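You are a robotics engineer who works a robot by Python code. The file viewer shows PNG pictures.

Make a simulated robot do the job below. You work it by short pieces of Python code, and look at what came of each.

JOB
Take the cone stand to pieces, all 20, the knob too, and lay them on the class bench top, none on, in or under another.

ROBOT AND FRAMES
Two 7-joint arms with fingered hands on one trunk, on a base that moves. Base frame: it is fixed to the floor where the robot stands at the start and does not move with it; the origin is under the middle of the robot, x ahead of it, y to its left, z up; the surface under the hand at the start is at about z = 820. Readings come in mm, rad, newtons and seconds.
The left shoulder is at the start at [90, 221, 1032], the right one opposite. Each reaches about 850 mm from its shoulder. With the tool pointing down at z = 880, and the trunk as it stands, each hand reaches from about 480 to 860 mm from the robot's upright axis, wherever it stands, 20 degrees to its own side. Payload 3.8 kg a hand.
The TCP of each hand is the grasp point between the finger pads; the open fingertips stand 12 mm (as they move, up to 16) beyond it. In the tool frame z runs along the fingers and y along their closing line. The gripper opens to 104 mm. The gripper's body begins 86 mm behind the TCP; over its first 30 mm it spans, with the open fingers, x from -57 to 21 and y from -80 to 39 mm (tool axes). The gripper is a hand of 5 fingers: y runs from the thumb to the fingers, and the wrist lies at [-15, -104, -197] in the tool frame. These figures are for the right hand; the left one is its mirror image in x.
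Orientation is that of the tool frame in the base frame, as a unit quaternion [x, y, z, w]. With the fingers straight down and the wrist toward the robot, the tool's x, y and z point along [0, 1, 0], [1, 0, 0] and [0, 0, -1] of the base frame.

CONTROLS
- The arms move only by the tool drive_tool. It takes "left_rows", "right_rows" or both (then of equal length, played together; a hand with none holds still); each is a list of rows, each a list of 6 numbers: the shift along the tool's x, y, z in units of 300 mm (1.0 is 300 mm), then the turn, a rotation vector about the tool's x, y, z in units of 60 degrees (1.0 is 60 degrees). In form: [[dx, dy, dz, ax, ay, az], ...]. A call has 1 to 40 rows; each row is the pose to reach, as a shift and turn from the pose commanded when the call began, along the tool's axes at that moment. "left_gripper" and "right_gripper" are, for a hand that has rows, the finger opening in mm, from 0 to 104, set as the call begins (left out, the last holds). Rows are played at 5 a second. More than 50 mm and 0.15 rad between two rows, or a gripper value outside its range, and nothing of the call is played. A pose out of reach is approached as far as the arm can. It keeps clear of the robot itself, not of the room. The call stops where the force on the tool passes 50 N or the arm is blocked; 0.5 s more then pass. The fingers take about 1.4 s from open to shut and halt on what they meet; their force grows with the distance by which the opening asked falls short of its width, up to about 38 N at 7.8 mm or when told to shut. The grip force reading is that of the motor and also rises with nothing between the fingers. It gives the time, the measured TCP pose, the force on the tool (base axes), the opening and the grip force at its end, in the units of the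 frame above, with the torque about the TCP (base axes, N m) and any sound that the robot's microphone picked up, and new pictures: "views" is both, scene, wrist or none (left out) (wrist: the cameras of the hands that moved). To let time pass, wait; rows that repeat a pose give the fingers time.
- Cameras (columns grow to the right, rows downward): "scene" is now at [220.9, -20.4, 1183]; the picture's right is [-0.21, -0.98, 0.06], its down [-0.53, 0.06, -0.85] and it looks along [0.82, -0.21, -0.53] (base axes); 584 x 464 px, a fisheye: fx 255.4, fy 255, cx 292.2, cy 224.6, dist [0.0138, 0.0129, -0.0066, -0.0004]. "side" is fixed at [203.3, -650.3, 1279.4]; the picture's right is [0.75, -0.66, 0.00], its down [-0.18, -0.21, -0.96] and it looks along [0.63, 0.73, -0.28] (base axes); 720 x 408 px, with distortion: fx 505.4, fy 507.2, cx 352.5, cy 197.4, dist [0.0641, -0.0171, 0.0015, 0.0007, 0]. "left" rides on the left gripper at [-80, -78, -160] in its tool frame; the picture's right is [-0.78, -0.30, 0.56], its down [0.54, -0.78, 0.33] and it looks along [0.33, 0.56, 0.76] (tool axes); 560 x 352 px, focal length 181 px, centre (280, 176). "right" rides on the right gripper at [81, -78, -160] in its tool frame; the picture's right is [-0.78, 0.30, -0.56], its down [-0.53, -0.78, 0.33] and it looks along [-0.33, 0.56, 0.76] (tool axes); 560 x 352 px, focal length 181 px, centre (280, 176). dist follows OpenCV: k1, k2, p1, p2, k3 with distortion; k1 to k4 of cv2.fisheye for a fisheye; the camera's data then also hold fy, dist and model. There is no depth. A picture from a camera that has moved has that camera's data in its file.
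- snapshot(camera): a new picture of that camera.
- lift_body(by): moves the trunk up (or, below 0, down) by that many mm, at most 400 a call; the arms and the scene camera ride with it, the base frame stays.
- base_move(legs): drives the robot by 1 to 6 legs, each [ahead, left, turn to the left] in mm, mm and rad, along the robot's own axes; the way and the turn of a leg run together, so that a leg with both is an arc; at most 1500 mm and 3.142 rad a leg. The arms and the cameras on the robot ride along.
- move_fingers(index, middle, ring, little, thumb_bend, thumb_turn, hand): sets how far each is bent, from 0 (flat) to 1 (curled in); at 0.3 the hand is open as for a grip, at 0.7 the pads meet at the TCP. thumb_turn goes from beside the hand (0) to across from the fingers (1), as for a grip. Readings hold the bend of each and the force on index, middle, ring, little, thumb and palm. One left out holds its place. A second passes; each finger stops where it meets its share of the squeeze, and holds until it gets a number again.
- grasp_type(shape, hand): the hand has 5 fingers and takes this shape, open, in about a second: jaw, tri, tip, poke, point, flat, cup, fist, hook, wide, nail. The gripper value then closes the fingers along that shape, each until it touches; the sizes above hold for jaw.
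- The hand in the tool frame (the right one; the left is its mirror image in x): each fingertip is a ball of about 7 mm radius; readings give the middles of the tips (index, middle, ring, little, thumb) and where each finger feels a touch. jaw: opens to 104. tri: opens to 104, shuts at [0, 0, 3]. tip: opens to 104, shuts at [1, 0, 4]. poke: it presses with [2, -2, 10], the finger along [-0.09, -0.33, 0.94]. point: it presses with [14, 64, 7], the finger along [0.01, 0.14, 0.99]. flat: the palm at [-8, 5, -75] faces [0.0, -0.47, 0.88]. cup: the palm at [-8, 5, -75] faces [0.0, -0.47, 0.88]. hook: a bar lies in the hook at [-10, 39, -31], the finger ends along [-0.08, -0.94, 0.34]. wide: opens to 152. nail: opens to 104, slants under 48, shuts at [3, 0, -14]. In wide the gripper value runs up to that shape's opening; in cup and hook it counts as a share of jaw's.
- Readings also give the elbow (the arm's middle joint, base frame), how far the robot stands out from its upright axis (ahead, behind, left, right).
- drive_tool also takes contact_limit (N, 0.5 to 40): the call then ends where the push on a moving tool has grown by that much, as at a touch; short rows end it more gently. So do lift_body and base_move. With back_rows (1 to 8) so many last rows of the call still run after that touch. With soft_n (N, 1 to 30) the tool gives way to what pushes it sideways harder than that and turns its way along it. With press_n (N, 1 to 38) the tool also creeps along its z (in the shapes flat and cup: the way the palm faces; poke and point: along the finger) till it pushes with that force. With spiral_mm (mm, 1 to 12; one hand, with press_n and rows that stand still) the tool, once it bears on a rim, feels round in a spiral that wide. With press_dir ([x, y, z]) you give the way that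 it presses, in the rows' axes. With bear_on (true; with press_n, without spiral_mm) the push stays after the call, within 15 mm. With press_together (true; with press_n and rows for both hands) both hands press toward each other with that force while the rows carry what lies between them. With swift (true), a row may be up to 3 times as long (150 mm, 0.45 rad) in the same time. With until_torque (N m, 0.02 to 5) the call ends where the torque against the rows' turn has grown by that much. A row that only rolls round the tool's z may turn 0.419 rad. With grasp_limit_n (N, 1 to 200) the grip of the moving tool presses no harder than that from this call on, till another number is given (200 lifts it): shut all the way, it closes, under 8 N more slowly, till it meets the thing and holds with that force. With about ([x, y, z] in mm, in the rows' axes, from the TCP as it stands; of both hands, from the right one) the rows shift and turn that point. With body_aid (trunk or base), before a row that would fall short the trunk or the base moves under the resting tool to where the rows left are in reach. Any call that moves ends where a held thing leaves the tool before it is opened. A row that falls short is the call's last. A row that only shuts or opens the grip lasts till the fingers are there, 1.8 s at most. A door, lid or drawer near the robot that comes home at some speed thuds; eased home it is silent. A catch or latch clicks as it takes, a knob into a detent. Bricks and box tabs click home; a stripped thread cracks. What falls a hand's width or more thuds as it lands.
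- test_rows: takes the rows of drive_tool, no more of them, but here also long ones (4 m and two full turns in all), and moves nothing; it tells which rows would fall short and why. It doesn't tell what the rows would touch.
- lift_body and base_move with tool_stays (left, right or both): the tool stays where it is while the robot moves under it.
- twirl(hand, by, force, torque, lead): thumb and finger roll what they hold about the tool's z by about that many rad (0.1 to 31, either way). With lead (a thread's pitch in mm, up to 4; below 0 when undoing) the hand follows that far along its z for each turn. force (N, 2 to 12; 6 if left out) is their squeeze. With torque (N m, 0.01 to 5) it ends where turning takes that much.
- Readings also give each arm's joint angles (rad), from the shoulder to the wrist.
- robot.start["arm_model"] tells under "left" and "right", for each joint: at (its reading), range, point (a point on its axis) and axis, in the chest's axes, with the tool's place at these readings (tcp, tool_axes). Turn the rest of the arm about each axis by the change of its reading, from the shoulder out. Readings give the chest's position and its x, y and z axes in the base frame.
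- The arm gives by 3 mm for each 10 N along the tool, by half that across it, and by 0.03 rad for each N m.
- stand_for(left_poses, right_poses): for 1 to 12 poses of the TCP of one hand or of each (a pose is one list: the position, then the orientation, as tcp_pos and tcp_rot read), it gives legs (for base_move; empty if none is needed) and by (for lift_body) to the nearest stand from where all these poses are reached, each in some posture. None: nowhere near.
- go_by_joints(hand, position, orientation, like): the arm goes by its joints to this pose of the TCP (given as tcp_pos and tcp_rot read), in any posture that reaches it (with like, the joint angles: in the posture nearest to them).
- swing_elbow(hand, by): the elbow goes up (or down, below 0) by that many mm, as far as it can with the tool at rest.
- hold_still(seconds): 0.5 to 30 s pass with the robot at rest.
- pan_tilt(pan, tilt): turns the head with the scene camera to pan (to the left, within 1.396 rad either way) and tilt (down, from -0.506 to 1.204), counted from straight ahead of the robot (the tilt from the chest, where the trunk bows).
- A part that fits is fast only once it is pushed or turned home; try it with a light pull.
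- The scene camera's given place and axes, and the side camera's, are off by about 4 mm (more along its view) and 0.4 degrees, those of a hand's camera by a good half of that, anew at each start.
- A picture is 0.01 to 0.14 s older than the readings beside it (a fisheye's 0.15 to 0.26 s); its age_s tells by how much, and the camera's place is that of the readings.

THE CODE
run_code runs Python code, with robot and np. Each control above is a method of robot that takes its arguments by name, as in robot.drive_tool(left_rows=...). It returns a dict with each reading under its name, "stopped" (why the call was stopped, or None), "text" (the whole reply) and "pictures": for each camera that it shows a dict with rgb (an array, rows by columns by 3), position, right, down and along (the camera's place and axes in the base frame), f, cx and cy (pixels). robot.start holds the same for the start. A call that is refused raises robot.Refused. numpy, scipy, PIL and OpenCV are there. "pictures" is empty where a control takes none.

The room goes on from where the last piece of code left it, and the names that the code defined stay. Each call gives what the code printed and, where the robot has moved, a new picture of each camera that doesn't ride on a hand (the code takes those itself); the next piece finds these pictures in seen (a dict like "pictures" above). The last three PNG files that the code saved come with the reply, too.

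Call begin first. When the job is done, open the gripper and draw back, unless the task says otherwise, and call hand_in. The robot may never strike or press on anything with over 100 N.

Request:
begin()

```text
The code runs in /workdir/runs/start0.
time_s: 0.0
left_tcp_pos: [510.0, 218.0, 1221.4]
left_tcp_rot: [0.707, 0.707, -0.001, 0.0]
left_contact_force: [0.5, -0.7, -0.2]
left_wrist_torque: [-0.03, 0.04, 0.03]
left_width: 103.8
left_grasp_force: 0.1
left_shape: jaw
left_bend: [0.3, 0.3, 0.3, 0.3, 0.3, 0.97]
left_finger forces: [0.1, 0.1, 0.0, 0.1, 0.1, 0.0]
left_fingertips: [[-6.3, 58.3, 3.3], [11.5, 59.0, 3.8], [28.3, 60.9, -0.1], [42.8, 57.3, -18.9], [0.1, -58.8, 2.1]]
left_joint angles: [2.367, 0.737, -1.026, 1.48, 1.417, -2.011, 0.681]
left_elbow: [287.7, 396.4, 1159.8]
right_tcp_pos: [451.8, -263.0, 1161.2]
right_tcp_rot: [0.707, 0.707, 0.0, 0.001]
right_contact_force: [-0.3, -0.9, 0.8]
right_wrist_torque: [-0.02, -0.01, 0.04]
right_width: 103.5
right_grasp_force: 0.0
right_shape: jaw
right_bend: [0.3, 0.3, 0.3, 0.3, 0.3, 0.97]
right_finger forces: [0.0, 0.2, 0.0, 0.0, 0.0, 0.1]
right_fingertips: [[6.9, 57.5, 2.9], [-11.4, 59.6, 4.2], [-27.8, 58.6, -0.5], [-43.3, 56.9, -18.6], [-0.2, -59.3, 1.7]]
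right_joint angles: [2.199, 1.035, -0.894, 1.855, -1.609, 2.011, -2.382]
right_elbow: [241.9, -461.3, 1105.8]
trunk travel left (down, up): [-125.0, 331.0]
robot x, y, heading: [4.7, 2.1, -0.002]
stands out: [586.0, 316.0, 477.0, 538.0]
chest position: [51.0, -0.1, 1043.2]
chest axes: [[0.9593, 0.0, -0.2825], [0.0, 1.0, 0.0], [0.2825, 0.0, 0.9593]]
head pan, tilt: [-0.218, 0.279]
at 0 s; pictures: scene, side
```

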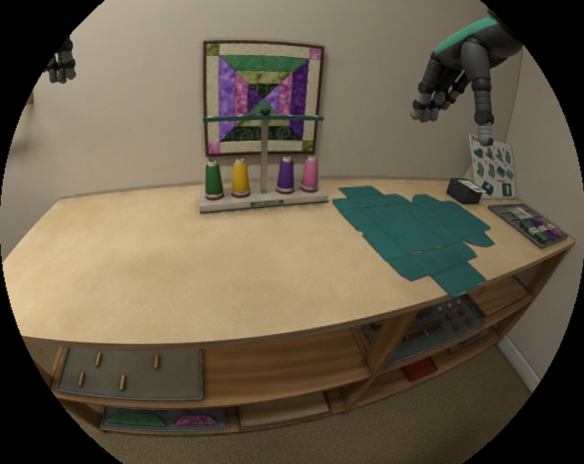

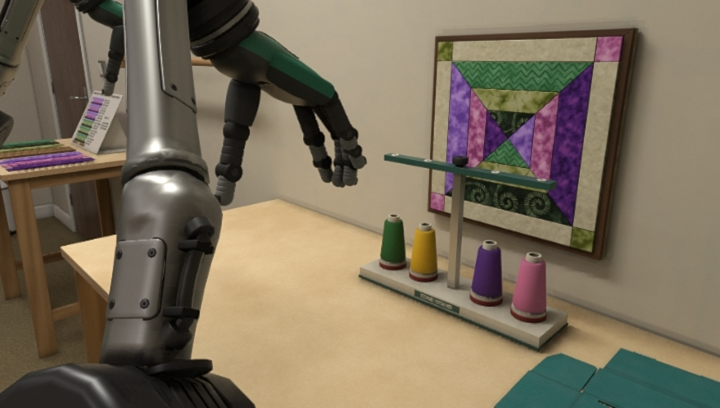

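```python
import cv2, json, time
from PIL import Image
s=robot.start
print(s.keys())
print(s['arm_model'])
for k,v in s['pictures'].items():
    print(k,{a:b for a,b in v.items() if a!='rgb'})
def save(img,name,box=None,scale=1):
    if isinstance(img,dict): img=img['rgb']
    img=np.asarray(img).astype(np.uint8)
    if box: img=img[box[1]:box[3],box[0]:box[2]]
    if scale!=1: img=cv2.resize(img,None,fx=scale,fy=scale,interpolation=cv2.INTER_CUBIC)
    Image.fromarray(img).save(name)
save(s['pictures']['scene'],'a.png',(180,90,350,230),6)
save(s['pictures']['side'],'b.png',(340,130,600,370),4)
```

```text
dict_keys(['stopped', 'text', 'time_s', 'left_tcp_pos', 'left_tcp_rot', 'left_contact_force', 'left_wrist_torque', 'left_width', 'left_grasp_force', 'left_shape', 'left_bend', 'left_finger forces', 'left_fingertips', 'left_joint angles', 'left_elbow', 'right_tcp_pos', 'right_tcp_rot', 'right_contact_force', 'right_wrist_torque', 'right_width', 'right_grasp_force', 'right_shape', 'right_bend', 'right_finger forces', 'right_fingertips', 'right_joint angles', 'right_elbow', 'trunk travel left (down, up)', 'robot x, y, heading', 'stands out', 'chest position', 'chest axes', 'head pan, tilt', 'pictures', 'arm_model'])
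{'left': {'at': [2.36754, 0.73723, -1.0259, 1.47986, 1.41773, -2.0101, 0.68068], 'range': [[-1.15192, 2.96706], [-0.40143, 2.56563], [-2.56563, 2.56563], [0.03491, 2.51327], [-2.86234, 2.86234], [-2.00713, 2.00713], [-3.00197, 3.00197]], 'point': [[39.6, 152.1, 0.2], [39.6, 221.1, 0.2], [84.9, 280.0, 46.6], [191.6, 398.7, 177.7], [214.9, 360.4, 277.1], [232.3, 233.4, 459.6], [276.5, 233.3, 426.8]], 'axis': [[0.0, -1.0, 0.0], [-0.7153, 0.0, 0.6988], [-0.5174, -0.6722, -0.5296], [0.8552, -0.3837, -0.3485], [-0.0779, 0.5695, -0.8183], [-0.3761, -0.7769, -0.505], [-0.8025, 0.0008, 0.5966]], 'slides': [False, False, False, False, False, False, False], 'tcp': [388.1, 218.2, 299.8], 'tool_axes': [[0.0009, 1.0, -0.0001], [0.9595, -0.0009, 0.2819], [0.2819, -0.0003, -0.9595]]}, 'right': {'at': [2.19946, 1.03533, -0.89326, 1.85494, -1.60954, 2.00992, -2.38325], 'range': [[-1.15192, 2.96706], [-0.40143, 2.56563], [-2.56563, 2.56563], [0.03491, 2.51327], [-2.86234, 2.86234], [-2.00713, 2.00713], [-3.00197, 3.00197]], 'point': [[39.6, -152.1, 0.2], [39.6, -221.1, 0.2], [75.8, -296.4, 26.5], [165.2, -460.5, 114.5], [183.6, -416.2, 212.5], [194.9, -277.4, 386.6], [239.0, -277.4, 353.8]], 'axis': [[0.0, -1.0, 0.0], [0.5883, 0.0, -0.8086], [0.4126, -0.86, 0.3002], [-0.8943, -0.3199, 0.3128], [0.0504, 0.6227, 0.7808], [-0.4096, 0.7259, -0.5525], [0.803, -0.0005, -0.5959]], 'slides': [False, False, False, False, False, False, False], 'tcp': [350.8, -262.5, 226.9], 'tool_axes': [[0.0004, 1.0, -0.0003], [0.9592, -0.0003, 0.2827], [0.2827, -0.0004, -0.9592]]}}
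scene {'position': array([ 220.9,  -20.4, 1183. ]), 'right': array([-0.2076, -0.9763,  0.0611]), 'down': array([-0.5295,  0.0596, -0.8462]), 'along': array([ 0.8225, -0.208 , -0.5293]), 'f': 255.4, 'cx': 292.2, 'cy': 224.6, 'fy': 255.0, 'dist': array([ 0.0138,  0.0129, -0.0066, -0.0004]), 'model': 'fisheye', 'age_s': 0.24}
right {'position': array([ 374.5, -182.7, 1320.8]), 'right': array([ 0.2967, -0.7756,  0.5571]), 'down': array([-0.7755, -0.5361, -0.3334]), 'along': array([ 0.5573, -0.3331, -0.7605]), 'f': 181.4, 'cx': 280.0, 'cy': 176.0, 'age_s': 0.032}
left {'position': array([ 430.8,  138. , 1380.1]), 'right': array([-0.2976, -0.7752, -0.5571]), 'down': array([-0.7758,  0.5365, -0.3321]), 'along': array([ 0.5564,  0.3334, -0.7611]), 'f': 181.4, 'cx': 280.0, 'cy': 176.0, 'age_s': 0.04}
side {'position': array([ 203.3, -650.3, 1279.4]), 'right': array([ 0.7545, -0.6562,  0.    ]), 'down': array([-0.181 , -0.2082, -0.9612]), 'along': array([ 0.6308,  0.7253, -0.2759]), 'f': 505.4, 'cx': 352.5, 'cy': 197.4, 'fy': 507.2, 'dist': array([ 0.0641, -0.0171,  0.0015,  0.0007,  0.    ]), 'model': 'radial', 'age_s': 0.033}
at 0 s; pictures: a.png, b.png
```

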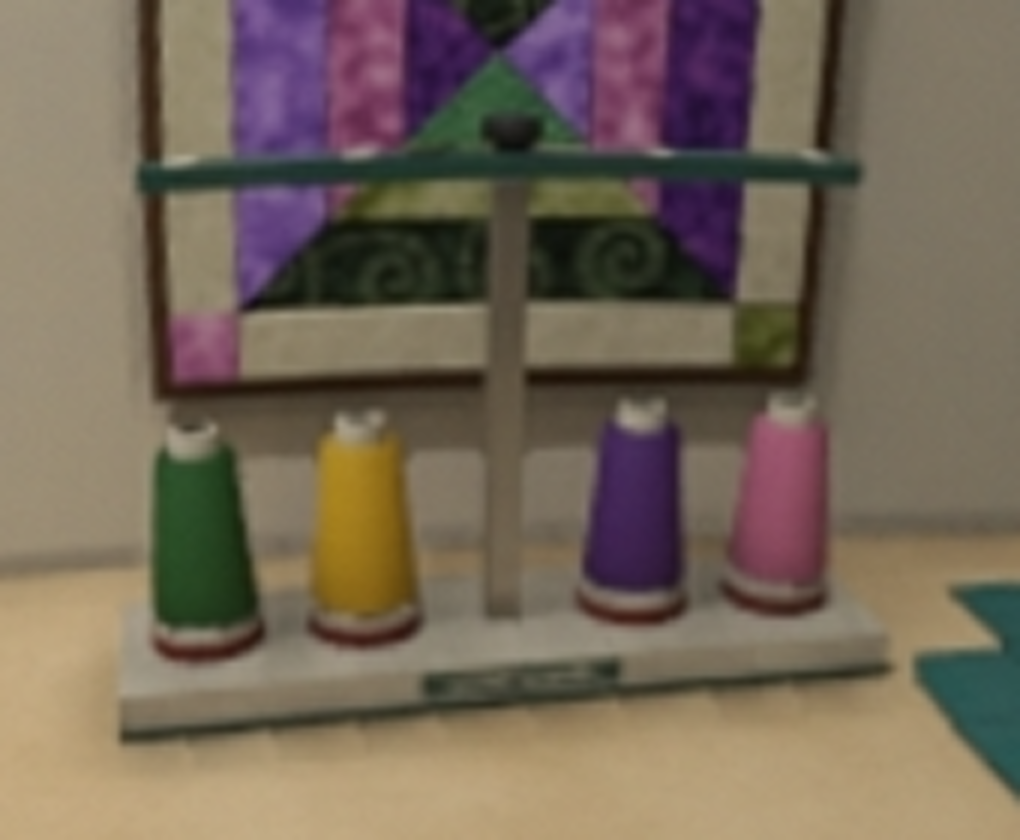

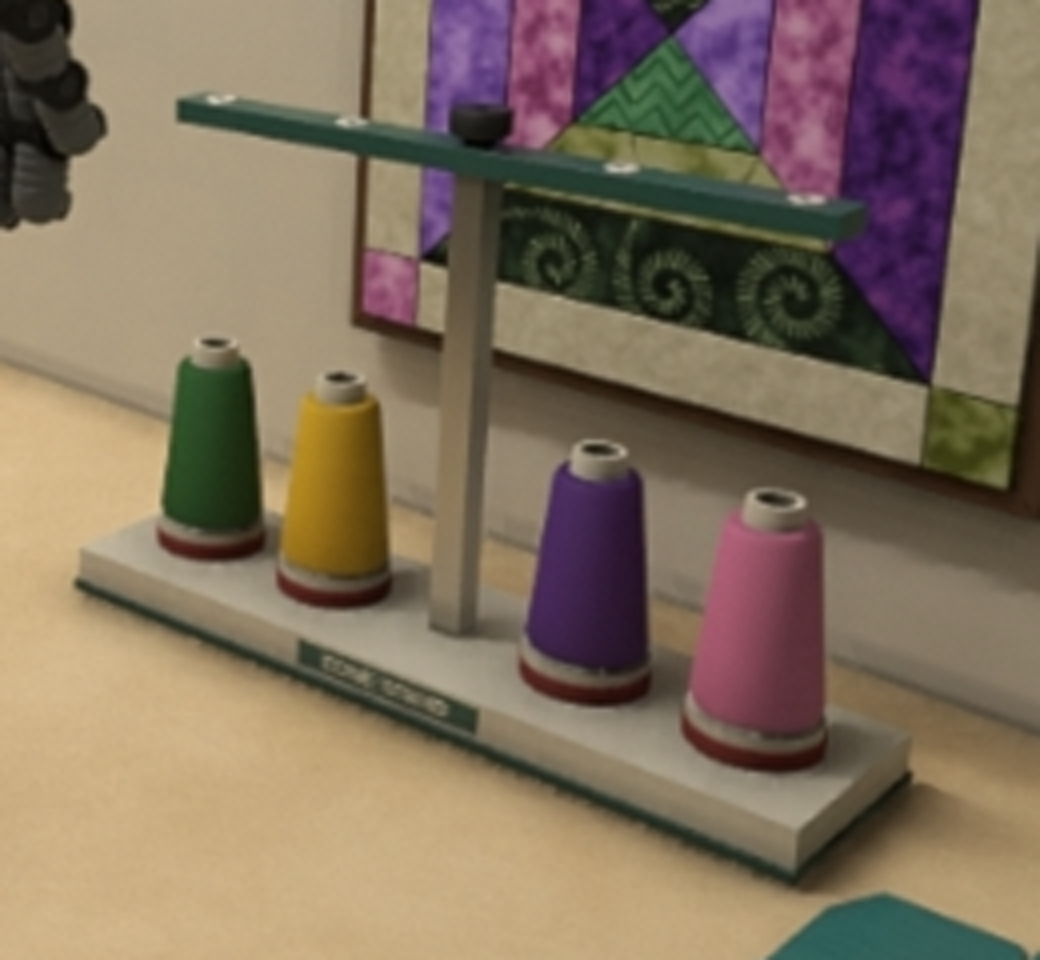

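```python
from scipy.spatial.transform import Rotation as Rot
from scipy.optimize import least_squares
np.set_printoptions(precision=1,suppress=True,linewidth=150)
def ray(c,u,v):
    fx=c['f'];fy=c.get('fy',fx)
    K=np.array([[fx,0,c['cx']],[0,fy,c['cy']],[0,0,1.]])
    p=np.array([[[u,v]]],float)
    m=c.get('model')
    if m=='fisheye':
        x=(u-c['cx'])/fx;y=(v-c['cy'])/fy; td=np.hypot(x,y); k=c['dist'];t=td
        for i in range(20):
            t=td/(1+k[0]*t**2+k[1]*t**4+k[2]*t**6+k[3]*t**8)
        d=np.array([np.sin(t)*x/max(td,1e-9),np.sin(t)*y/max(td,1e-9),np.cos(t)])
    elif m=='radial':
        q=cv2.undistortPoints(p,K,np.array(c['dist']))[0,0]; d=np.array([q[0],q[1],1])
    else: d=np.array([(u-c['cx'])/fx,(v-c['cy'])/fy,1])
    d=d[0]*np.array(c['right'])+d[1]*np.array(c['down'])+d[2]*np.array(c['along'])
    return np.array(c['position'],float),d/np.linalg.norm(d)
def proj(c,P):
    P=np.atleast_2d(np.array(P,float))-c['position']
    X=np.stack([P@c['right'],P@c['down'],P@c['along']],1)
    fx=c['f'];fy=c.get('fy',fx);m=c.get('model')
    if m=='fisheye':
        r=np.hypot(X[:,0],X[:,1]);t=np.arctan2(r,X[:,2]);k=c['dist']
        td=t*(1+k[0]*t**2+k[1]*t**4+k[2]*t**6+k[3]*t**8)
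        x=td*X[:,0]/np.maximum(r,1e-9);y=td*X[:,1]/np.maximum(r,1e-9)
    else:
        x=X[:,0]/X[:,2];y=X[:,1]/X[:,2]
        if m=='radial':
            k1,k2,p1,p2,k3=c['dist'];r2=x*x+y*y;g=1+k1*r2+k2*r2**2+k3*r2**3
            x,y=x*g+2*p1*x*y+p2*(r2+2*x*x),y*g+p1*(r2+2*y*y)+2*p2*x*y
    return np.stack([fx*x+c['cx'],fy*y+c['cy']],1)
def onz(c,u,v,z):
    o,d=ray(c,u,v);return o+d*(z-o[2])/d[2]
def tri(*obs):
    A=np.zeros((3,3));b=np.zeros(3);R=[]
    for c,u,v in obs:
        o,d=ray(c,u,v);M=np.eye(3)-np.outer(d,d);A+=M;b+=M@o;R.append((M,o))
    p=np.linalg.solve(A,b)
    return p,[round(float(np.linalg.norm(M@(p-o))),1) for M,o in R]
def un(box,sc,u,v): return (box[0]+(u+.5)/sc-.5,box[1]+(v+.5)/sc-.5)
sc0=s['pictures']['scene'];sd0=s['pictures']['side']
pts={'green':((192,428),(216,343)),'yellow':((360,417),(342,378)),'purple':((641,402),(600,447)),'pink':((792,398),(777,497)),
'knob':((513,119),(482,110)),'baseFL':((122,700),(80,552)),'baseFR':((889,636),(800,828)),'baseFLb':((122,741),(76,587)),'baseFRb':((889,670),(797,884)),
'barL':((139,168),(177,100)),'barR':((860,166),(836,212)),'post':((505,618),(452,632))}
for k,(a,b) in pts.items():
    print(k,*tri((sc0,*un((180,90),6,*a)),(sd0,*un((340,130),4,*b))))
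for p in [(60,198),(3,262),(25,337),(200,341),(350,321),(470,290),(572,240),(130,191),(400,178),(334,201),(340,188),(409,280),(363,234),(456,296)]:
    print(p,onz(sc0,*p,820))
save(s['pictures']['left'],'a.png',None,2);save(s['pictures']['right'],'b.png',None,2)
save(sc0,'c.png',(420,110,584,270),6)
```

```text
green [924.7  48.4 956.7] [3.1, 3.1]
yellow [931.2 -31.7 956.7] [2.7, 2.7]
purple [ 943.7 -170.9  957.6] [2.4, 2.4]
pink [ 951.  -251.3  957.5] [2.6, 2.6]
knob [ 935.8 -102.1 1099.6] [1.9, 1.9]
baseFL [865.1  86.4 844.6] [3.4, 3.4]
baseFR [ 900.8 -301.1  844.8] [1.1, 1.1]
baseFLb [864.6  89.  823.3] [3.0, 3.0]
baseFRb [ 898.6 -303.4  823.8] [2.8, 2.8]
barL [ 908.6   64.5 1084.1] [3.0, 3.0]
barR [ 937.7 -270.2 1083.7] [0.9, 0.9]
post [ 934.7 -103.5  845.4] [2.0, 2.0]
(60, 198) [1089.8  735.   820. ]
(3, 262) [678.9 720.3 820. ]
(25, 337) [442.  438.6 820. ]
(200, 341) [454.4  59.8 820. ]
(350, 321) [ 458.  -198.4  820. ]
(470, 290) [ 456.5 -518.   820. ]
(572, 240) [  500.4 -1462.5   820. ]
(130, 191) [1081.8  387.6  820. ]
(400, 178) [1120.8 -735.9  820. ]
(334, 201) [ 912. -330.  820.]
(340, 188) [1013.5 -391.5  820. ]
(409, 280) [ 529.1 -373.7  820. ]
(363, 234) [ 717.1 -343.   820. ]
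(456, 296) [ 452.8 -463.1  820. ]
at 0 s; pictures: a.png, b.png, c.png
```

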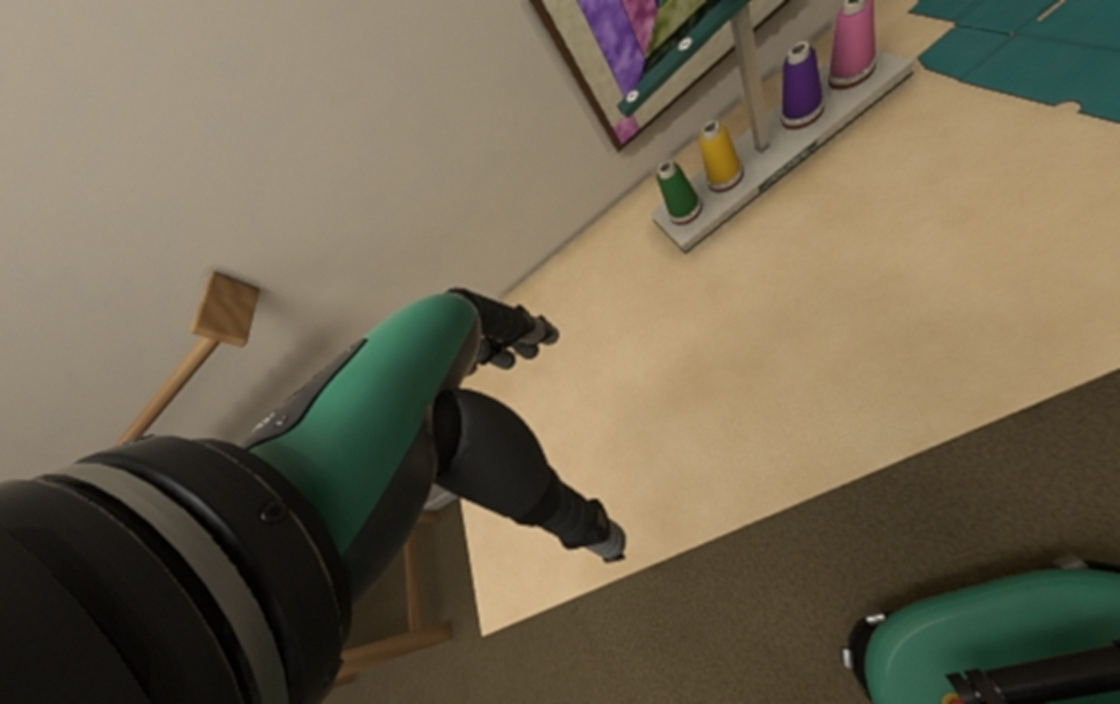

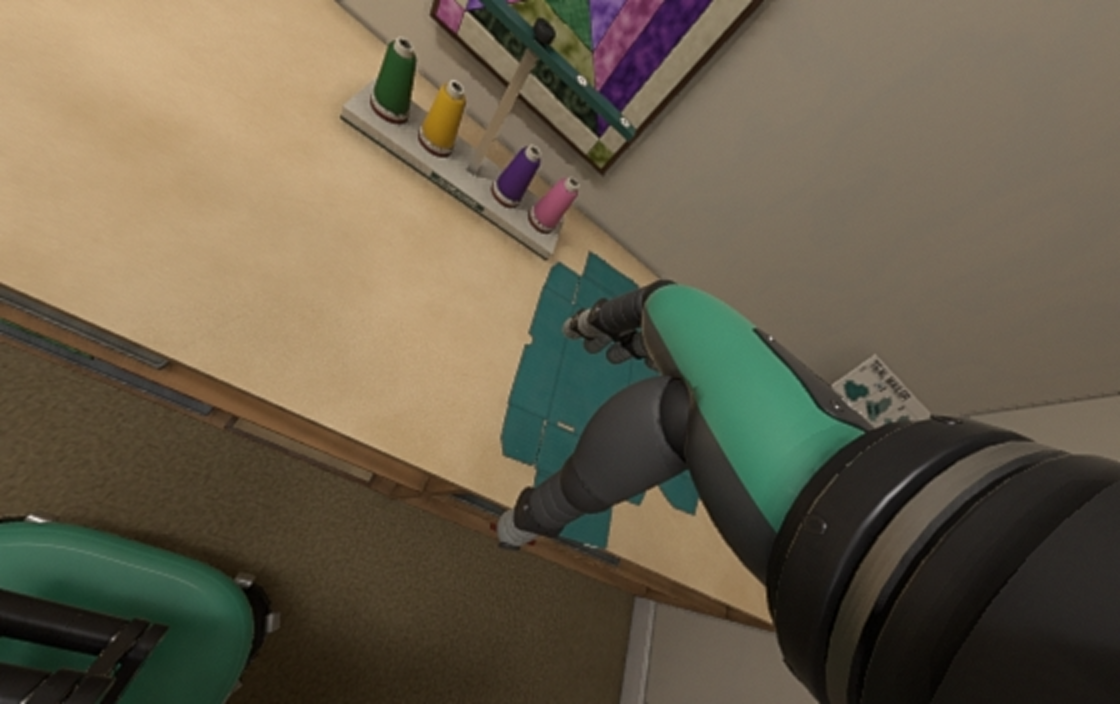

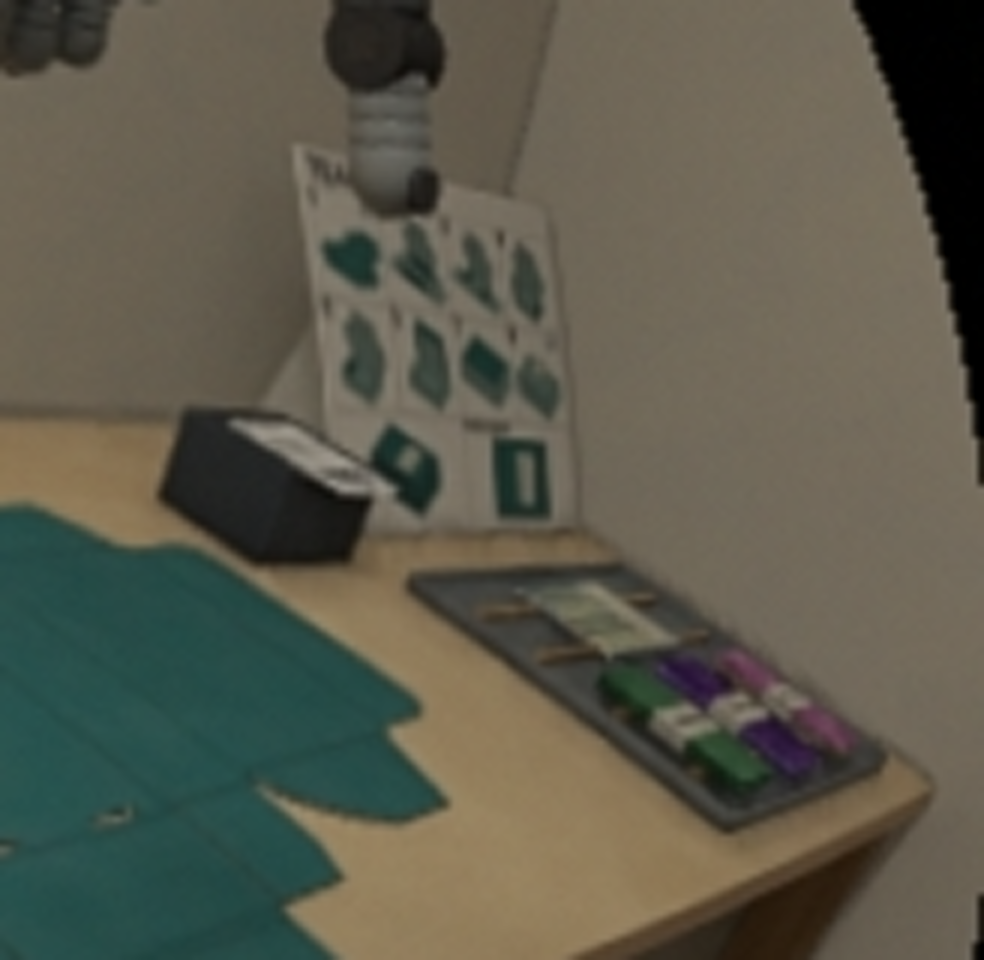

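```python
r=robot.pan_tilt(pan=0,tilt=1.1)
print(r['text'])
save(r['pictures']['scene'],'a.png',None,2)
cdown=r['pictures']['scene']
Q0=[0.7071,0.7071,0,0]
for z in (1100,1200,900):
    print(robot.stand_for(right_poses=[[935,-102,z]+Q0])['text'])
    print(robot.stand_for(left_poses=[[935,-102,z]+Q0])['text'])
r=robot.pan_tilt(pan=-0.1,tilt=0.2)
```

```text
time_s: 1.6
left_tcp_pos: [509.9, 218.0, 1221.4]
left_tcp_rot: [0.707, 0.707, -0.001, 0.0]
left_contact_force: [-0.6, -0.1, -0.6]
left_wrist_torque: [-0.01, -0.01, 0.0]
left_width: 103.8
left_grasp_force: 0.0
left_shape: jaw
left_bend: [0.3, 0.3, 0.3, 0.3, 0.3, 0.97]
left_finger forces: [0.1, 0.0, 0.0, 0.1, 0.0, 0.0]
left_fingertips: [[-6.3, 58.3, 3.3], [11.5, 59.0, 3.8], [28.3, 60.9, -0.1], [42.8, 57.3, -18.9], [0.1, -58.8, 2.1]]
left_joint angles: [2.367, 0.737, -1.026, 1.48, 1.417, -2.011, 0.681]
left_elbow: [287.7, 396.4, 1159.8]
right_tcp_pos: [451.8, -263.0, 1161.2]
right_tcp_rot: [0.707, 0.707, 0.0, 0.001]
right_contact_force: [0.0, 0.1, 0.0]
right_wrist_torque: [0.03, 0.01, -0.03]
right_width: 103.5
right_grasp_force: 0.1
right_shape: jaw
right_bend: [0.3, 0.3, 0.3, 0.3, 0.3, 0.97]
right_finger forces: [0.0, 0.0, 0.0, 0.1, 0.0, 0.0]
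right_fingertips: [[6.9, 57.5, 2.9], [-11.4, 59.6, 4.2], [-27.8, 58.6, -0.5], [-43.3, 56.9, -18.6], [-0.2, -59.3, 1.7]]
right_joint angles: [2.199, 1.035, -0.894, 1.855, -1.609, 2.011, -2.382]
right_elbow: [241.9, -461.3, 1105.8]
trunk travel left (down, up): [-125.0, 331.0]
robot x, y, heading: [4.7, 2.1, -0.002]
stands out: [586.0, 316.0, 477.0, 538.0]
chest position: [51.0, -0.1, 1043.2]
chest axes: [[0.9593, 0.0, -0.2825], [0.0, 1.0, 0.0], [0.2825, 0.0, 0.9593]]
head pan, tilt: [-0.002, 1.101]
legs: [[150.0, 0.0, 0.0], [0.0, 0.0, 1.047]]
by: 100.0
legs: [[150.0, -75.0, 0.0], [0.0, 0.0, -1.047]]
by: 100.0
legs: [[150.0, 0.0, 0.0], [0.0, 0.0, 1.047]]
by: 200.0
legs: [[150.0, -75.0, 0.0], [0.0, 0.0, -1.047]]
by: 300.0
legs: [[225.0, 75.0, 0.0]]
by: -100.0
legs: [[150.0, -150.0, 0.0], [0.0, 0.0, -0.524]]
by: 0.0
at 3 s; pictures: scene, side, a.png
```

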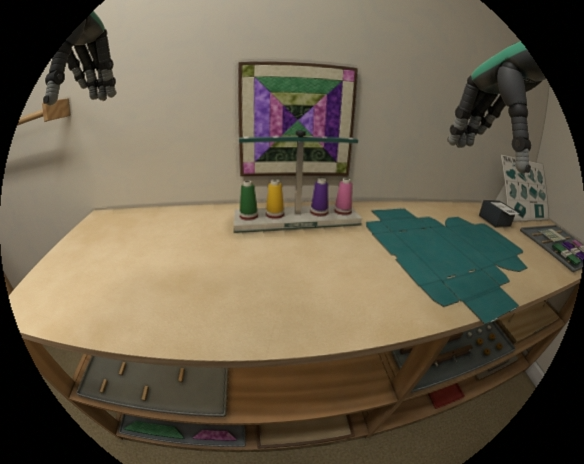

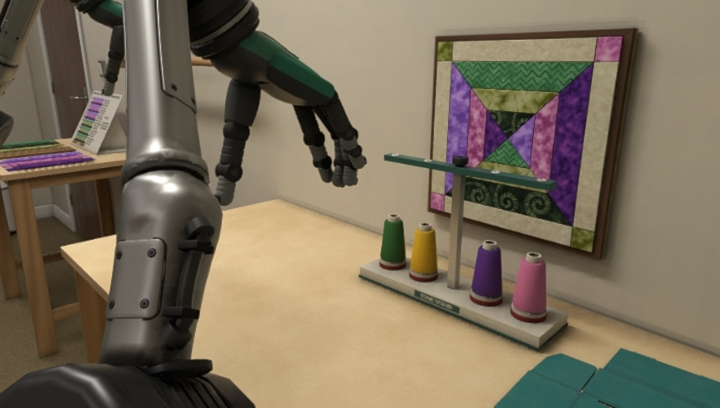

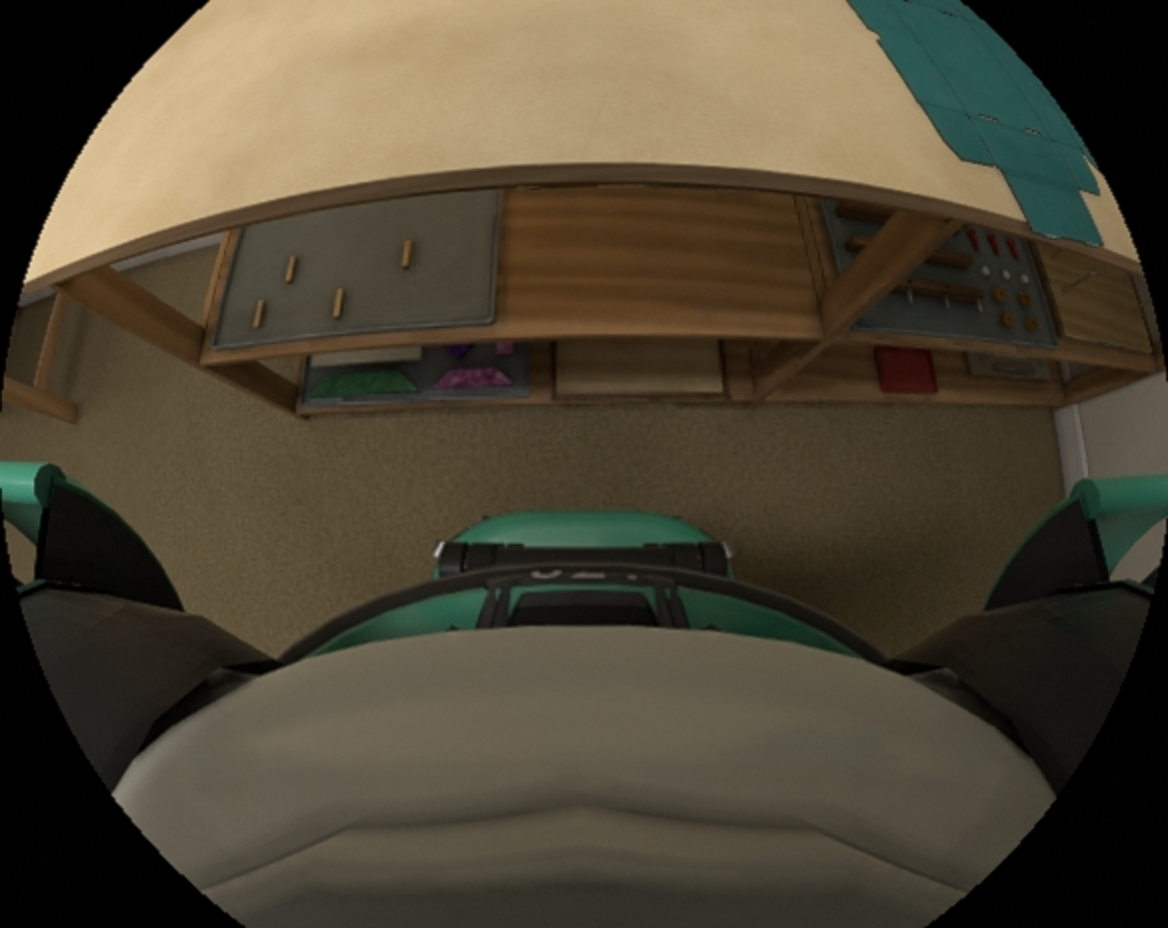

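```python
print({a:b for a,b in cdown.items() if a!='rgb'})
for z in (0,50,100,150): print('shelf low',z,onz(cdown,290,201,z),onz(cdown,151,208,z))
for z in (400,500,550): print('shelf mid',z,onz(cdown,290,169,z))
for z in (100,200,250,300): print('base',z,onz(cdown,292,256,z), onz(cdown,250,258,z),onz(cdown,218,275,z))
print('edge',onz(cdown,292,82,820))
L=s['pictures']['left'];Rr=s['pictures']['right']
print(tri((L,877/2,620/2),(cdown,440/2,550/2)))
print(tri((Rr,246/2,580/2),(cdown,728/2,550/2)))
for z in (100,150,200,250): print(z,onz(L,1050/2,573/2,z),onz(Rr,110/2,535/2,z))
```

```text
{'position': array([ 173.8,   -0. , 1125. ]), 'right': array([-0., -1.,  0.]), 'down': array([-1. ,  0. , -0.2]), 'along': array([ 0.2, -0. , -1. ]), 'f': 255.4, 'cx': 292.2, 'cy': 224.6, 'fy': 255.0, 'dist': array([ 0.,  0., -0., -0.]), 'model': 'fisheye', 'age_s': 0.227}
shelf low 0 [492.5   9.5   0. ] [468.5 711.6   0. ]
shelf low 50 [478.4   9.1  50. ] [455.4 679.9  50. ]
shelf low 100 [464.2   8.7 100. ] [442.3 648.3 100. ]
shelf low 150 [450.    8.2 150. ] [429.2 616.7 150. ]
shelf mid 400 [481.5   6.3 400. ]
shelf mid 500 [439.1   5.4 500. ]
shelf mid 550 [417.9   5.  550. ]
base 100 [235.8   0.5 100. ] [226.7 170.2 100. ] [154.2 303.5 100. ]
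base 200 [229.8   0.4 200. ] [221.6 153.6 200. ] [156.1 273.9 200. ]
base 250 [226.7   0.4 250. ] [219.  145.3 250. ] [157.  259.1 250. ]
base 300 [223.7   0.4 300. ] [216.4 137.  300. ] [158.  244.3 300. ]
edge [452.2  -0.  820. ]
(array([197.2, 200.2, 333.8]), [46.4, 46.4])
(array([ 204.9, -199.2,  363.1]), [49.2, 49.2])
100 [ 193.5 -150.6  100. ] [222.3  87.5 100. ]
150 [ 202.7 -139.3  150. ] [228.6  76.4 150. ]
200 [ 212. -128.  200.] [234.8  65.4 200. ]
250 [ 221.3 -116.7  250. ] [241.   54.3 250. ]
at 3 s; pictures: none, as the robot has not moved
```

```python
np.set_printoptions(precision=2,suppress=True,linewidth=150)
LAST=dict(robot.start)
def upd(r):
    for k,v in r.items():
        if k not in('pictures',): LAST[k]=v
    return r
def brief(r,h=None):
    out=[f"t={r.get('time_s')} stop={r.get('stopped')}"]
    for hh in ([h] if h else ['left','right']):
        out.append(f"{hh}: p={r[hh+'_tcp_pos']} q={r[hh+'_tcp_rot']} F={r[hh+'_contact_force']} T={r[hh+'_wrist_torque']} w={r[hh+'_width']} g={r[hh+'_grasp_force']} ff={r[hh+'_finger forces']}")
    known=set(robot.start.keys())
    for k in r:
        if k not in known: out.append(f"{k}: {r[k]}")
    print('\n  '.join(out))
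r=upd(robot.lift_body(by=150)); print(r['text'])
r=upd(robot.base_move(legs=[[140,0,0]])); print(r['text'])
```

```text
time_s: 5.6
left_tcp_pos: [510.4, 217.8, 1368.9]
left_tcp_rot: [0.708, 0.706, -0.002, -0.002]
left_contact_force: [0.5, 0.1, 0.2]
left_wrist_torque: [0.0, 0.0, 0.04]
left_width: 103.8
left_grasp_force: 0.0
left_shape: jaw
left_bend: [0.3, 0.3, 0.3, 0.3, 0.3, 0.97]
left_finger forces: [0.1, 0.0, 0.0, 0.1, 0.1, 0.1]
left_fingertips: [[-6.3, 58.3, 3.3], [11.5, 59.0, 3.8], [28.3, 60.9, -0.1], [42.8, 57.3, -18.9], [0.1, -58.8, 2.1]]
left_joint angles: [1.983, 0.611, -0.852, 1.354, 1.169, -2.011, 0.559]
left_elbow: [269.7, 372.5, 1304.2]
right_tcp_pos: [452.4, -262.2, 1310.3]
right_tcp_rot: [0.707, 0.707, -0.002, -0.001]
right_contact_force: [-0.2, -0.4, 0.3]
right_wrist_torque: [0.02, 0.02, -0.01]
right_width: 103.5
right_grasp_force: 0.1
right_shape: jaw
right_bend: [0.3, 0.3, 0.3, 0.3, 0.3, 0.97]
right_finger forces: [0.0, 0.0, 0.0, 0.1, 0.0, 0.1]
right_fingertips: [[6.9, 57.5, 2.9], [-11.4, 59.6, 4.2], [-27.8, 58.6, -0.5], [-43.3, 56.9, -18.6], [-0.2, -59.3, 1.7]]
right_joint angles: [1.868, 0.956, -0.86, 1.758, -1.761, 1.953, -2.466]
right_elbow: [212.1, -448.1, 1259.3]
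trunk travel left (down, up): [-275.0, 181.0]
robot x, y, heading: [4.7, 2.1, -0.002]
stands out: [587.0, 316.0, 450.0, 525.0]
chest position: [-3.8, 1.1, 1205.5]
chest axes: [[0.9963, 0.0, -0.086], [0.0, 1.0, 0.0], [0.086, 0.0, 0.9963]]
head pan, tilt: [-0.098, 0.201]
time_s: 8.0
left_tcp_pos: [646.4, 220.0, 1369.5]
left_tcp_rot: [0.706, 0.708, -0.001, -0.001]
left_contact_force: [0.6, -0.6, -0.4]
left_wrist_torque: [-0.01, -0.02, 0.0]
left_width: 103.8
left_grasp_force: 0.1
left_shape: jaw
left_bend: [0.3, 0.3, 0.3, 0.3, 0.3, 0.97]
left_finger forces: [0.0, 0.1, 0.1, 0.1, 0.0, 0.0]
left_fingertips: [[-6.3, 58.3, 3.3], [11.5, 59.0, 3.8], [28.3, 60.9, -0.1], [42.8, 57.3, -18.9], [0.1, -58.8, 2.1]]
left_joint angles: [1.986, 0.609, -0.853, 1.353, 1.169, -2.012, 0.559]
left_elbow: [401.3, 371.9, 1302.8]
right_tcp_pos: [590.3, -261.4, 1311.3]
right_tcp_rot: [0.706, 0.708, 0.0, -0.001]
right_contact_force: [0.3, 0.2, -0.2]
right_wrist_torque: [0.0, 0.01, 0.04]
right_width: 103.5
right_grasp_force: 0.0
right_shape: jaw
right_bend: [0.3, 0.3, 0.3, 0.3, 0.3, 0.97]
right_finger forces: [0.0, 0.0, 0.1, 0.0, 0.0, 0.0]
right_fingertips: [[6.9, 57.5, 2.9], [-11.4, 59.6, 4.2], [-27.8, 58.6, -0.5], [-43.3, 56.9, -18.6], [-0.2, -59.3, 1.7]]
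right_joint angles: [1.871, 0.955, -0.86, 1.754, -1.761, 1.953, -2.468]
right_elbow: [351.8, -444.1, 1259.9]
trunk travel left (down, up): [-277.0, 179.0]
robot x, y, heading: [139.8, 1.7, 0.003]
stands out: [586.0, 340.0, 449.0, 525.0]
chest position: [132.2, -0.0, 1206.7]
chest axes: [[0.9963, 0.0021, -0.0855], [-0.0021, 1.0, 0.0], [0.0855, 0.0002, 0.9963]]
head pan, tilt: [-0.098, 0.201]
at 8 s; pictures: scene, side
```

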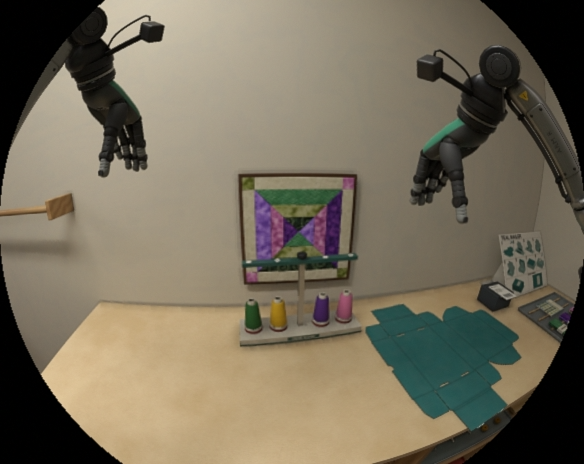

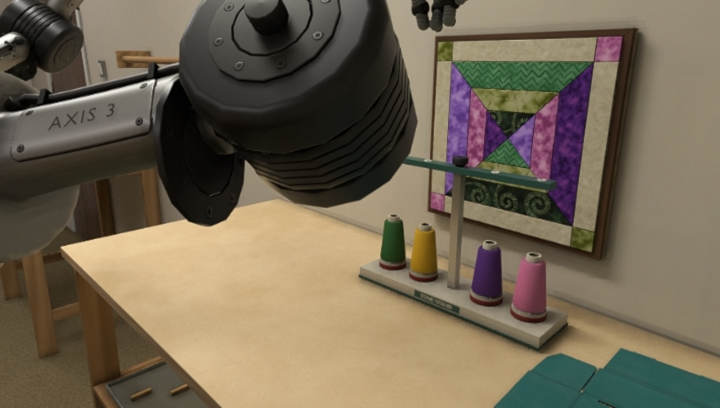

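```python
AM=robot.start['arm_model']
def fk_chest(h,q):
    m=AM[h];R=np.eye(3);t=np.zeros(3);pts=[]
    for i in range(7):
        p=np.array(m['point'][i]);a=np.array(m['axis'][i]);a=a/np.linalg.norm(a)
        pts.append(R@p+t)
        Ri=Rot.from_rotvec(a*(q[i]-m['at'][i])).as_matrix();ti=p-Ri@p
        t=R@ti+t;R=R@Ri
    return R@np.array(m['tcp'])+t,R@np.array(m['tool_axes']).T,np.array(pts)
def chest(): return np.array(LAST['chest position']),np.array(LAST['chest axes']).T
def fk(h,q,ch=None):
    cp,cR=ch or chest();p,R,pts=fk_chest(h,q)
    return cR@p+cp,cR@R,pts@cR.T+cp
def pose(h): return np.array(LAST[h+'_tcp_pos'],float),Rot.from_quat(LAST[h+'_tcp_rot']).as_matrix()
for h in ('left','right'):
    p,R,pts=fk(h,LAST[h+'_joint angles']);print(p,pose(h)[0]);print(R);print(pts)
def ik(h,p,R,q0=None,ch=None,margin=0.03):
    rg=np.array(AM[h]['range']);lo=rg[:,0]+margin;hi=rg[:,1]-margin
    q0=np.clip(np.array(q0 if q0 is not None else LAST[h+'_joint angles']),lo+1e-3,hi-1e-3)
    def f(q):
        a,B,_=fk(h,q,ch)
        return np.r_[a-p,200*Rot.from_matrix(B@R.T).as_rotvec(),0.5*(q-q0)]
    s_=least_squares(f,q0,bounds=(lo,hi),max_nfev=60)
    return s_.x,float(np.linalg.norm(s_.fun[:6]))
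RD=np.array([[0,1,0],[1,0,0],[0,0,-1.]]).T
def ori(yaw=0,pitch=0,roll=0):
    # yaw about base z (deg); pitch>0 swings the fingers forward (toward tool y); roll about tool y
    return Rot.from_euler('z',yaw,degrees=True).as_matrix()@RD@Rot.from_euler('x',-pitch,degrees=True).as_matrix()@Rot.from_euler('y',roll,degrees=True).as_matrix()
print(ori(0,30))
for h in ('right','left'):
  for z in (1090,1160,950,850):
    print(h,z,[ (yaw,round(ik(h,np.array([935,-102,z]),ori(yaw))[1])) for yaw in (-60,-30,0,30,60)])
```

```text
[ 645.96  219.18 1371.67] [ 646.4  220.  1369.5]
[[-0.  1. -0.]
 [ 1.  0.  0.]
 [ 0. -0. -1.]]
[[ 171.35  152.18 1203.51]
 [ 171.21  221.18 1203.51]
 [ 239.06  271.45 1226.81]
 [ 403.25  370.46 1303.62]
 [ 461.98  340.69 1390.52]
 [ 542.01  233.89 1569.2 ]
 [ 575.06  233.94 1525.18]]
[ 590.26 -261.93 1313.39] [ 590.3 -261.4 1311.3]
[[-0.  1. -0.]
 [ 1.  0. -0.]
 [-0. -0. -1.]]
[[ 171.99 -152.02 1203.51]
 [ 172.13 -221.02 1203.51]
 [ 221.77 -292.38 1214.28]
 [ 351.15 -446.09 1262.23]
 [ 407.19 -406.5  1347.06]
 [ 486.04 -277.25 1510.7 ]
 [ 519.04 -277.12 1466.76]]
[[ 0.    0.87  0.5 ]
 [ 1.    0.    0.  ]
 [ 0.    0.5  -0.87]]
right 1090 [(-60, 73), (-30, 46), (0, 34), (30, 66), (60, 134)]
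right 1160 [(-60, 80), (-30, 53), (0, 42), (30, 73), (60, 142)]
right 950 [(-60, 74), (-30, 46), (0, 34), (30, 63), (60, 124)]
right 850 [(-60, 87), (-30, 60), (0, 49), (30, 71), (60, 124)]
left 1090 [(-60, 98), (-30, 79), (0, 79), (30, 98), (60, 129)]
left 1160 [(-60, 104), (-30, 85), (0, 85), (30, 104), (60, 135)]
left 950 [(-60, 100), (-30, 82), (0, 81), (30, 100), (60, 130)]
left 850 [(-60, 116), (-30, 98), (0, 98), (30, 115), (60, 144)]
at 8 s; pictures: none, as the robot has not moved
```

```python
def mirror(c):
    d=dict(c)
    for k in ('position','right','down','along'):
        d[k]=np.array(c[k])*[1,-1,1]
    return d
Rm=mirror(Rr)
print(tri((L,877/2,620/2),(Rm,246/2,580/2)),tri((L,846/2,658/2),(Rm,273/2,622/2)),tri((L,1070/2,563/2),(Rm,38/2,517/2)))
for z in (60,150,220):
    print(z)
    print(np.array([onz(L,u/2,v/2,z) for u,v in [(1120,572),(1030,573),(930,595),(880,625),(865,670),(875,700),(845,655),(877,618)]])[:,:2].round().tolist())
    print(np.array([onz(Rr,u/2,v/2,z) for u,v in [(0,520),(110,535),(200,565),(245,610),(250,650),(235,690),(280,622),(246,576)]])[:,:2].round().tolist())
save(L,'a.png',(400,260,560,352),6);save(Rr,'b.png',(0,240,160,352),6)
```

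```text
(array([253.94, 176.99, 408.47]), [5.8, 5.8]) (array([208.89, 257.27, 385.92]), [2.4, 2.4]) (array([ 247.43, -123.04,  353.58]), [2.1, 2.1])
60
[[160.0, -252.0], [194.0, -132.0], [204.0, 55.0], [176.0, 185.0], [106.0, 270.0], [54.0, 286.0], [140.0, 292.0], [190.0, 182.0]]
[[190.0, 255.0], [217.0, 96.0], [214.0, -81.0], [160.0, -218.0], [96.0, -275.0], [28.0, -293.0], [156.0, -300.0], [219.0, -176.0]]
150
[[179.0, -225.0], [211.0, -113.0], [219.0, 60.0], [193.0, 182.0], [128.0, 261.0], [80.0, 276.0], [160.0, 282.0], [206.0, 179.0]]
[[203.0, 224.0], [229.0, 76.0], [225.0, -88.0], [175.0, -215.0], [116.0, -269.0], [53.0, -285.0], [172.0, -291.0], [230.0, -177.0]]
220
[[193.0, -204.0], [223.0, -99.0], [231.0, 65.0], [207.0, 179.0], [146.0, 254.0], [100.0, 268.0], [175.0, 274.0], [219.0, 176.0]]
[[213.0, 199.0], [237.0, 61.0], [234.0, -94.0], [187.0, -213.0], [132.0, -263.0], [72.0, -279.0], [184.0, -285.0], [239.0, -177.0]]
at 8 s; pictures: a.png, b.png
```

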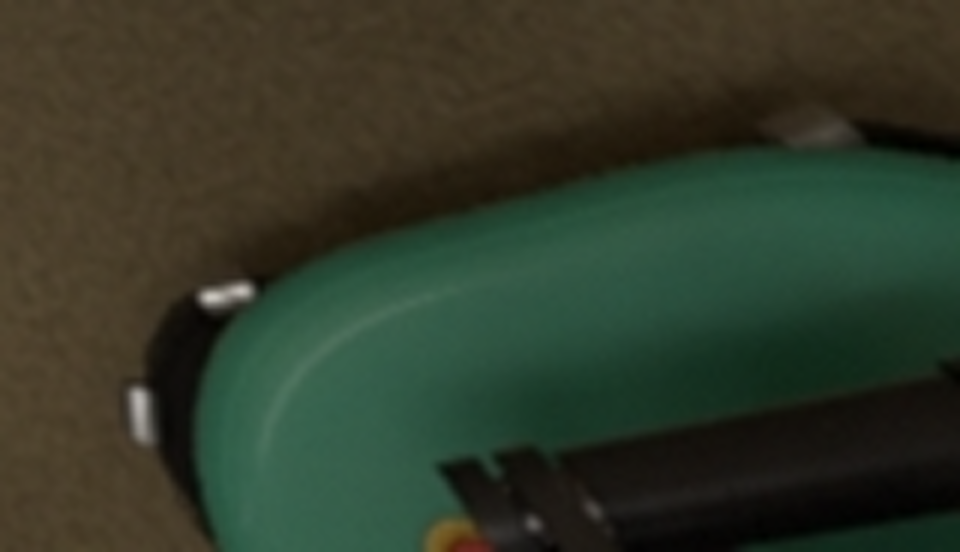

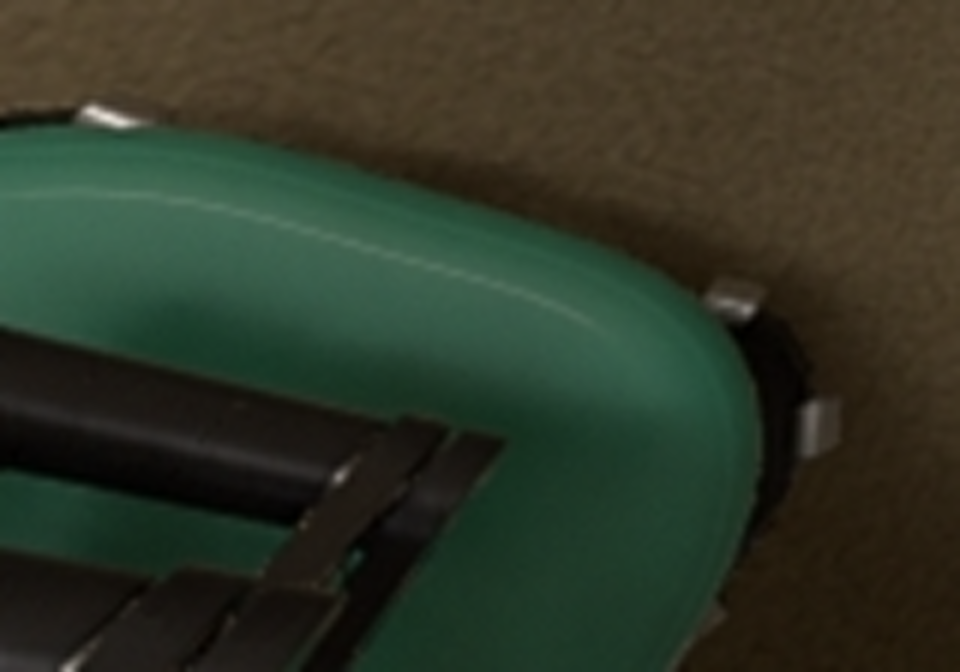

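```python
def chest_at(x,y,hd,b):
    cx=46.3+(-8.5-46.3)*b/150; cz=1043.2+162.3*b/150; pt=16.4+(4.9-16.4)*b/150
    Rz=Rot.from_euler('z',hd,degrees=True).as_matrix()
    return Rz@np.array([cx,0,cz])+[x,y,0],Rz@Rot.from_euler('y',pt,degrees=True).as_matrix()
def ikm(h,p,R,ch,n=3):
    best=None
    seeds=[LAST[h+'_joint angles'],AM[h]['at']]
    for q0 in seeds[:n]:
        q,e=ik(h,np.array(p,float),R,q0,ch)
        if best is None or e<best[1]: best=(q,e)
    return best
for (x,y,hd) in [(180,100,0),(180,140,0),(150,70,20),(130,50,30),(110,20,45),(100,0,60)]:
    for b in (0,50,100,150):
        ch=chest_at(x,y,hd,b)
        print(x,y,hd,b,[round(ikm('right',[935,-102,z],ori(0),ch,1)[1]) for z in (1090,1130,1170)],[round(ikm('right',[955,-102,z],ori(0),ch,1)[1]) for z in (1090,1130)])
```

```text
180 100 0 0 [0, 11, 24] [12, 23]
180 100 0 50 [0, 6, 17] [9, 18]
180 100 0 100 [0, 5, 13] [11, 17]
180 100 0 150 [2, 7, 13] [16, 20]
180 140 0 0 [3, 14, 27] [15, 26]
180 140 0 50 [0, 9, 19] [12, 21]
180 140 0 100 [1, 8, 16] [13, 20]
180 140 0 150 [5, 10, 16] [18, 22]
150 70 20 0 [0, 0, 2] [0, 0]
150 70 20 50 [0, 0, 0] [0, 0]
150 70 20 100 [0, 0, 0] [0, 0]
150 70 20 150 [0, 0, 0] [0, 0]
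130 50 30 0 [0, 0, 0] [0, 0]
130 50 30 50 [0, 0, 0] [0, 0]
130 50 30 100 [0, 0, 0] [0, 0]
130 50 30 150 [0, 0, 0] [0, 0]
110 20 45 0 [0, 0, 0] [0, 0]
110 20 45 50 [0, 0, 0] [0, 0]
110 20 45 100 [0, 0, 0] [0, 0]
110 20 45 150 [0, 0, 0] [0, 0]
100 0 60 0 [0, 2, 12] [0, 7]
100 0 60 50 [0, 0, 0] [0, 0]
100 0 60 100 [0, 0, 0] [0, 0]
100 0 60 150 [0, 0, 0] [0, 0]
at 8 s; pictures: none, as the robot has not moved
```

```python
def base_to(x,y,hd,**kw):
    bx,by,bh=LAST['robot x, y, heading']
    d=Rot.from_euler('z',-bh).apply([x-bx,y-by,0])
    legs=[]
    dh=np.radians(hd)-bh
    if np.hypot(d[0],d[1])>2: legs.append([float(d[0]),float(d[1]),0])
    if abs(dh)>0.01: legs.append([0,0,float(dh)])
    r=upd(robot.base_move(legs=legs,**kw));print(r['stopped'],r['robot x, y, heading']);return r
r=base_to(120,55,25)
r=upd(robot.lift_body(by=-60));print(r['text'])
r=upd(robot.pan_tilt(pan=-0.6,tilt=0.45))
```

```text
None [121.7, 55.4, 0.424]
time_s: 11.8
left_tcp_pos: [490.1, 463.3, 1311.1]
left_tcp_rot: [0.542, 0.84, 0.001, 0.0]
left_contact_force: [-0.5, 0.0, -0.5]
left_wrist_torque: [-0.01, -0.05, -0.01]
left_width: 103.8
left_grasp_force: 0.1
left_shape: jaw
left_bend: [0.3, 0.3, 0.3, 0.3, 0.3, 0.97]
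left_finger forces: [0.0, 0.0, 0.0, 0.0, 0.0, 0.1]
left_fingertips: [[-6.3, 58.3, 3.3], [11.5, 59.0, 3.8], [28.3, 60.9, -0.1], [42.8, 57.3, -18.9], [0.1, -58.8, 2.1]]
left_joint angles: [2.082, 0.663, -0.899, 1.421, 1.25, -2.011, 0.609]
left_elbow: [208.6, 512.0, 1244.3]
right_tcp_pos: [637.9, 0.8, 1252.3]
right_tcp_rot: [0.541, 0.841, 0.001, 0.0]
right_contact_force: [-0.3, 0.7, -0.3]
right_wrist_torque: [-0.01, -0.03, 0.01]
right_width: 103.5
right_grasp_force: 0.1
right_shape: jaw
right_bend: [0.3, 0.3, 0.3, 0.3, 0.3, 0.97]
right_finger forces: [0.0, 0.1, 0.0, 0.0, 0.0, 0.0]
right_fingertips: [[6.9, 57.5, 2.9], [-11.4, 59.6, 4.2], [-27.8, 58.6, -0.5], [-43.3, 56.9, -18.6], [-0.2, -59.3, 1.7]]
right_joint angles: [1.894, 0.962, -0.784, 1.808, -1.754, 2.004, -2.44]
right_elbow: [512.3, -259.5, 1196.4]
trunk travel left (down, up): [-217.0, 239.0]
robot x, y, heading: [121.6, 55.6, 0.424]
stands out: [585.0, 381.0, 462.0, 528.0]
chest position: [130.2, 57.8, 1147.6]
chest axes: [[0.9004, 0.4097, -0.1461], [-0.4142, 0.9102, 0.0], [0.133, 0.0605, 0.9893]]
head pan, tilt: [-0.098, 0.201]
at 13 s; pictures: scene, side
```

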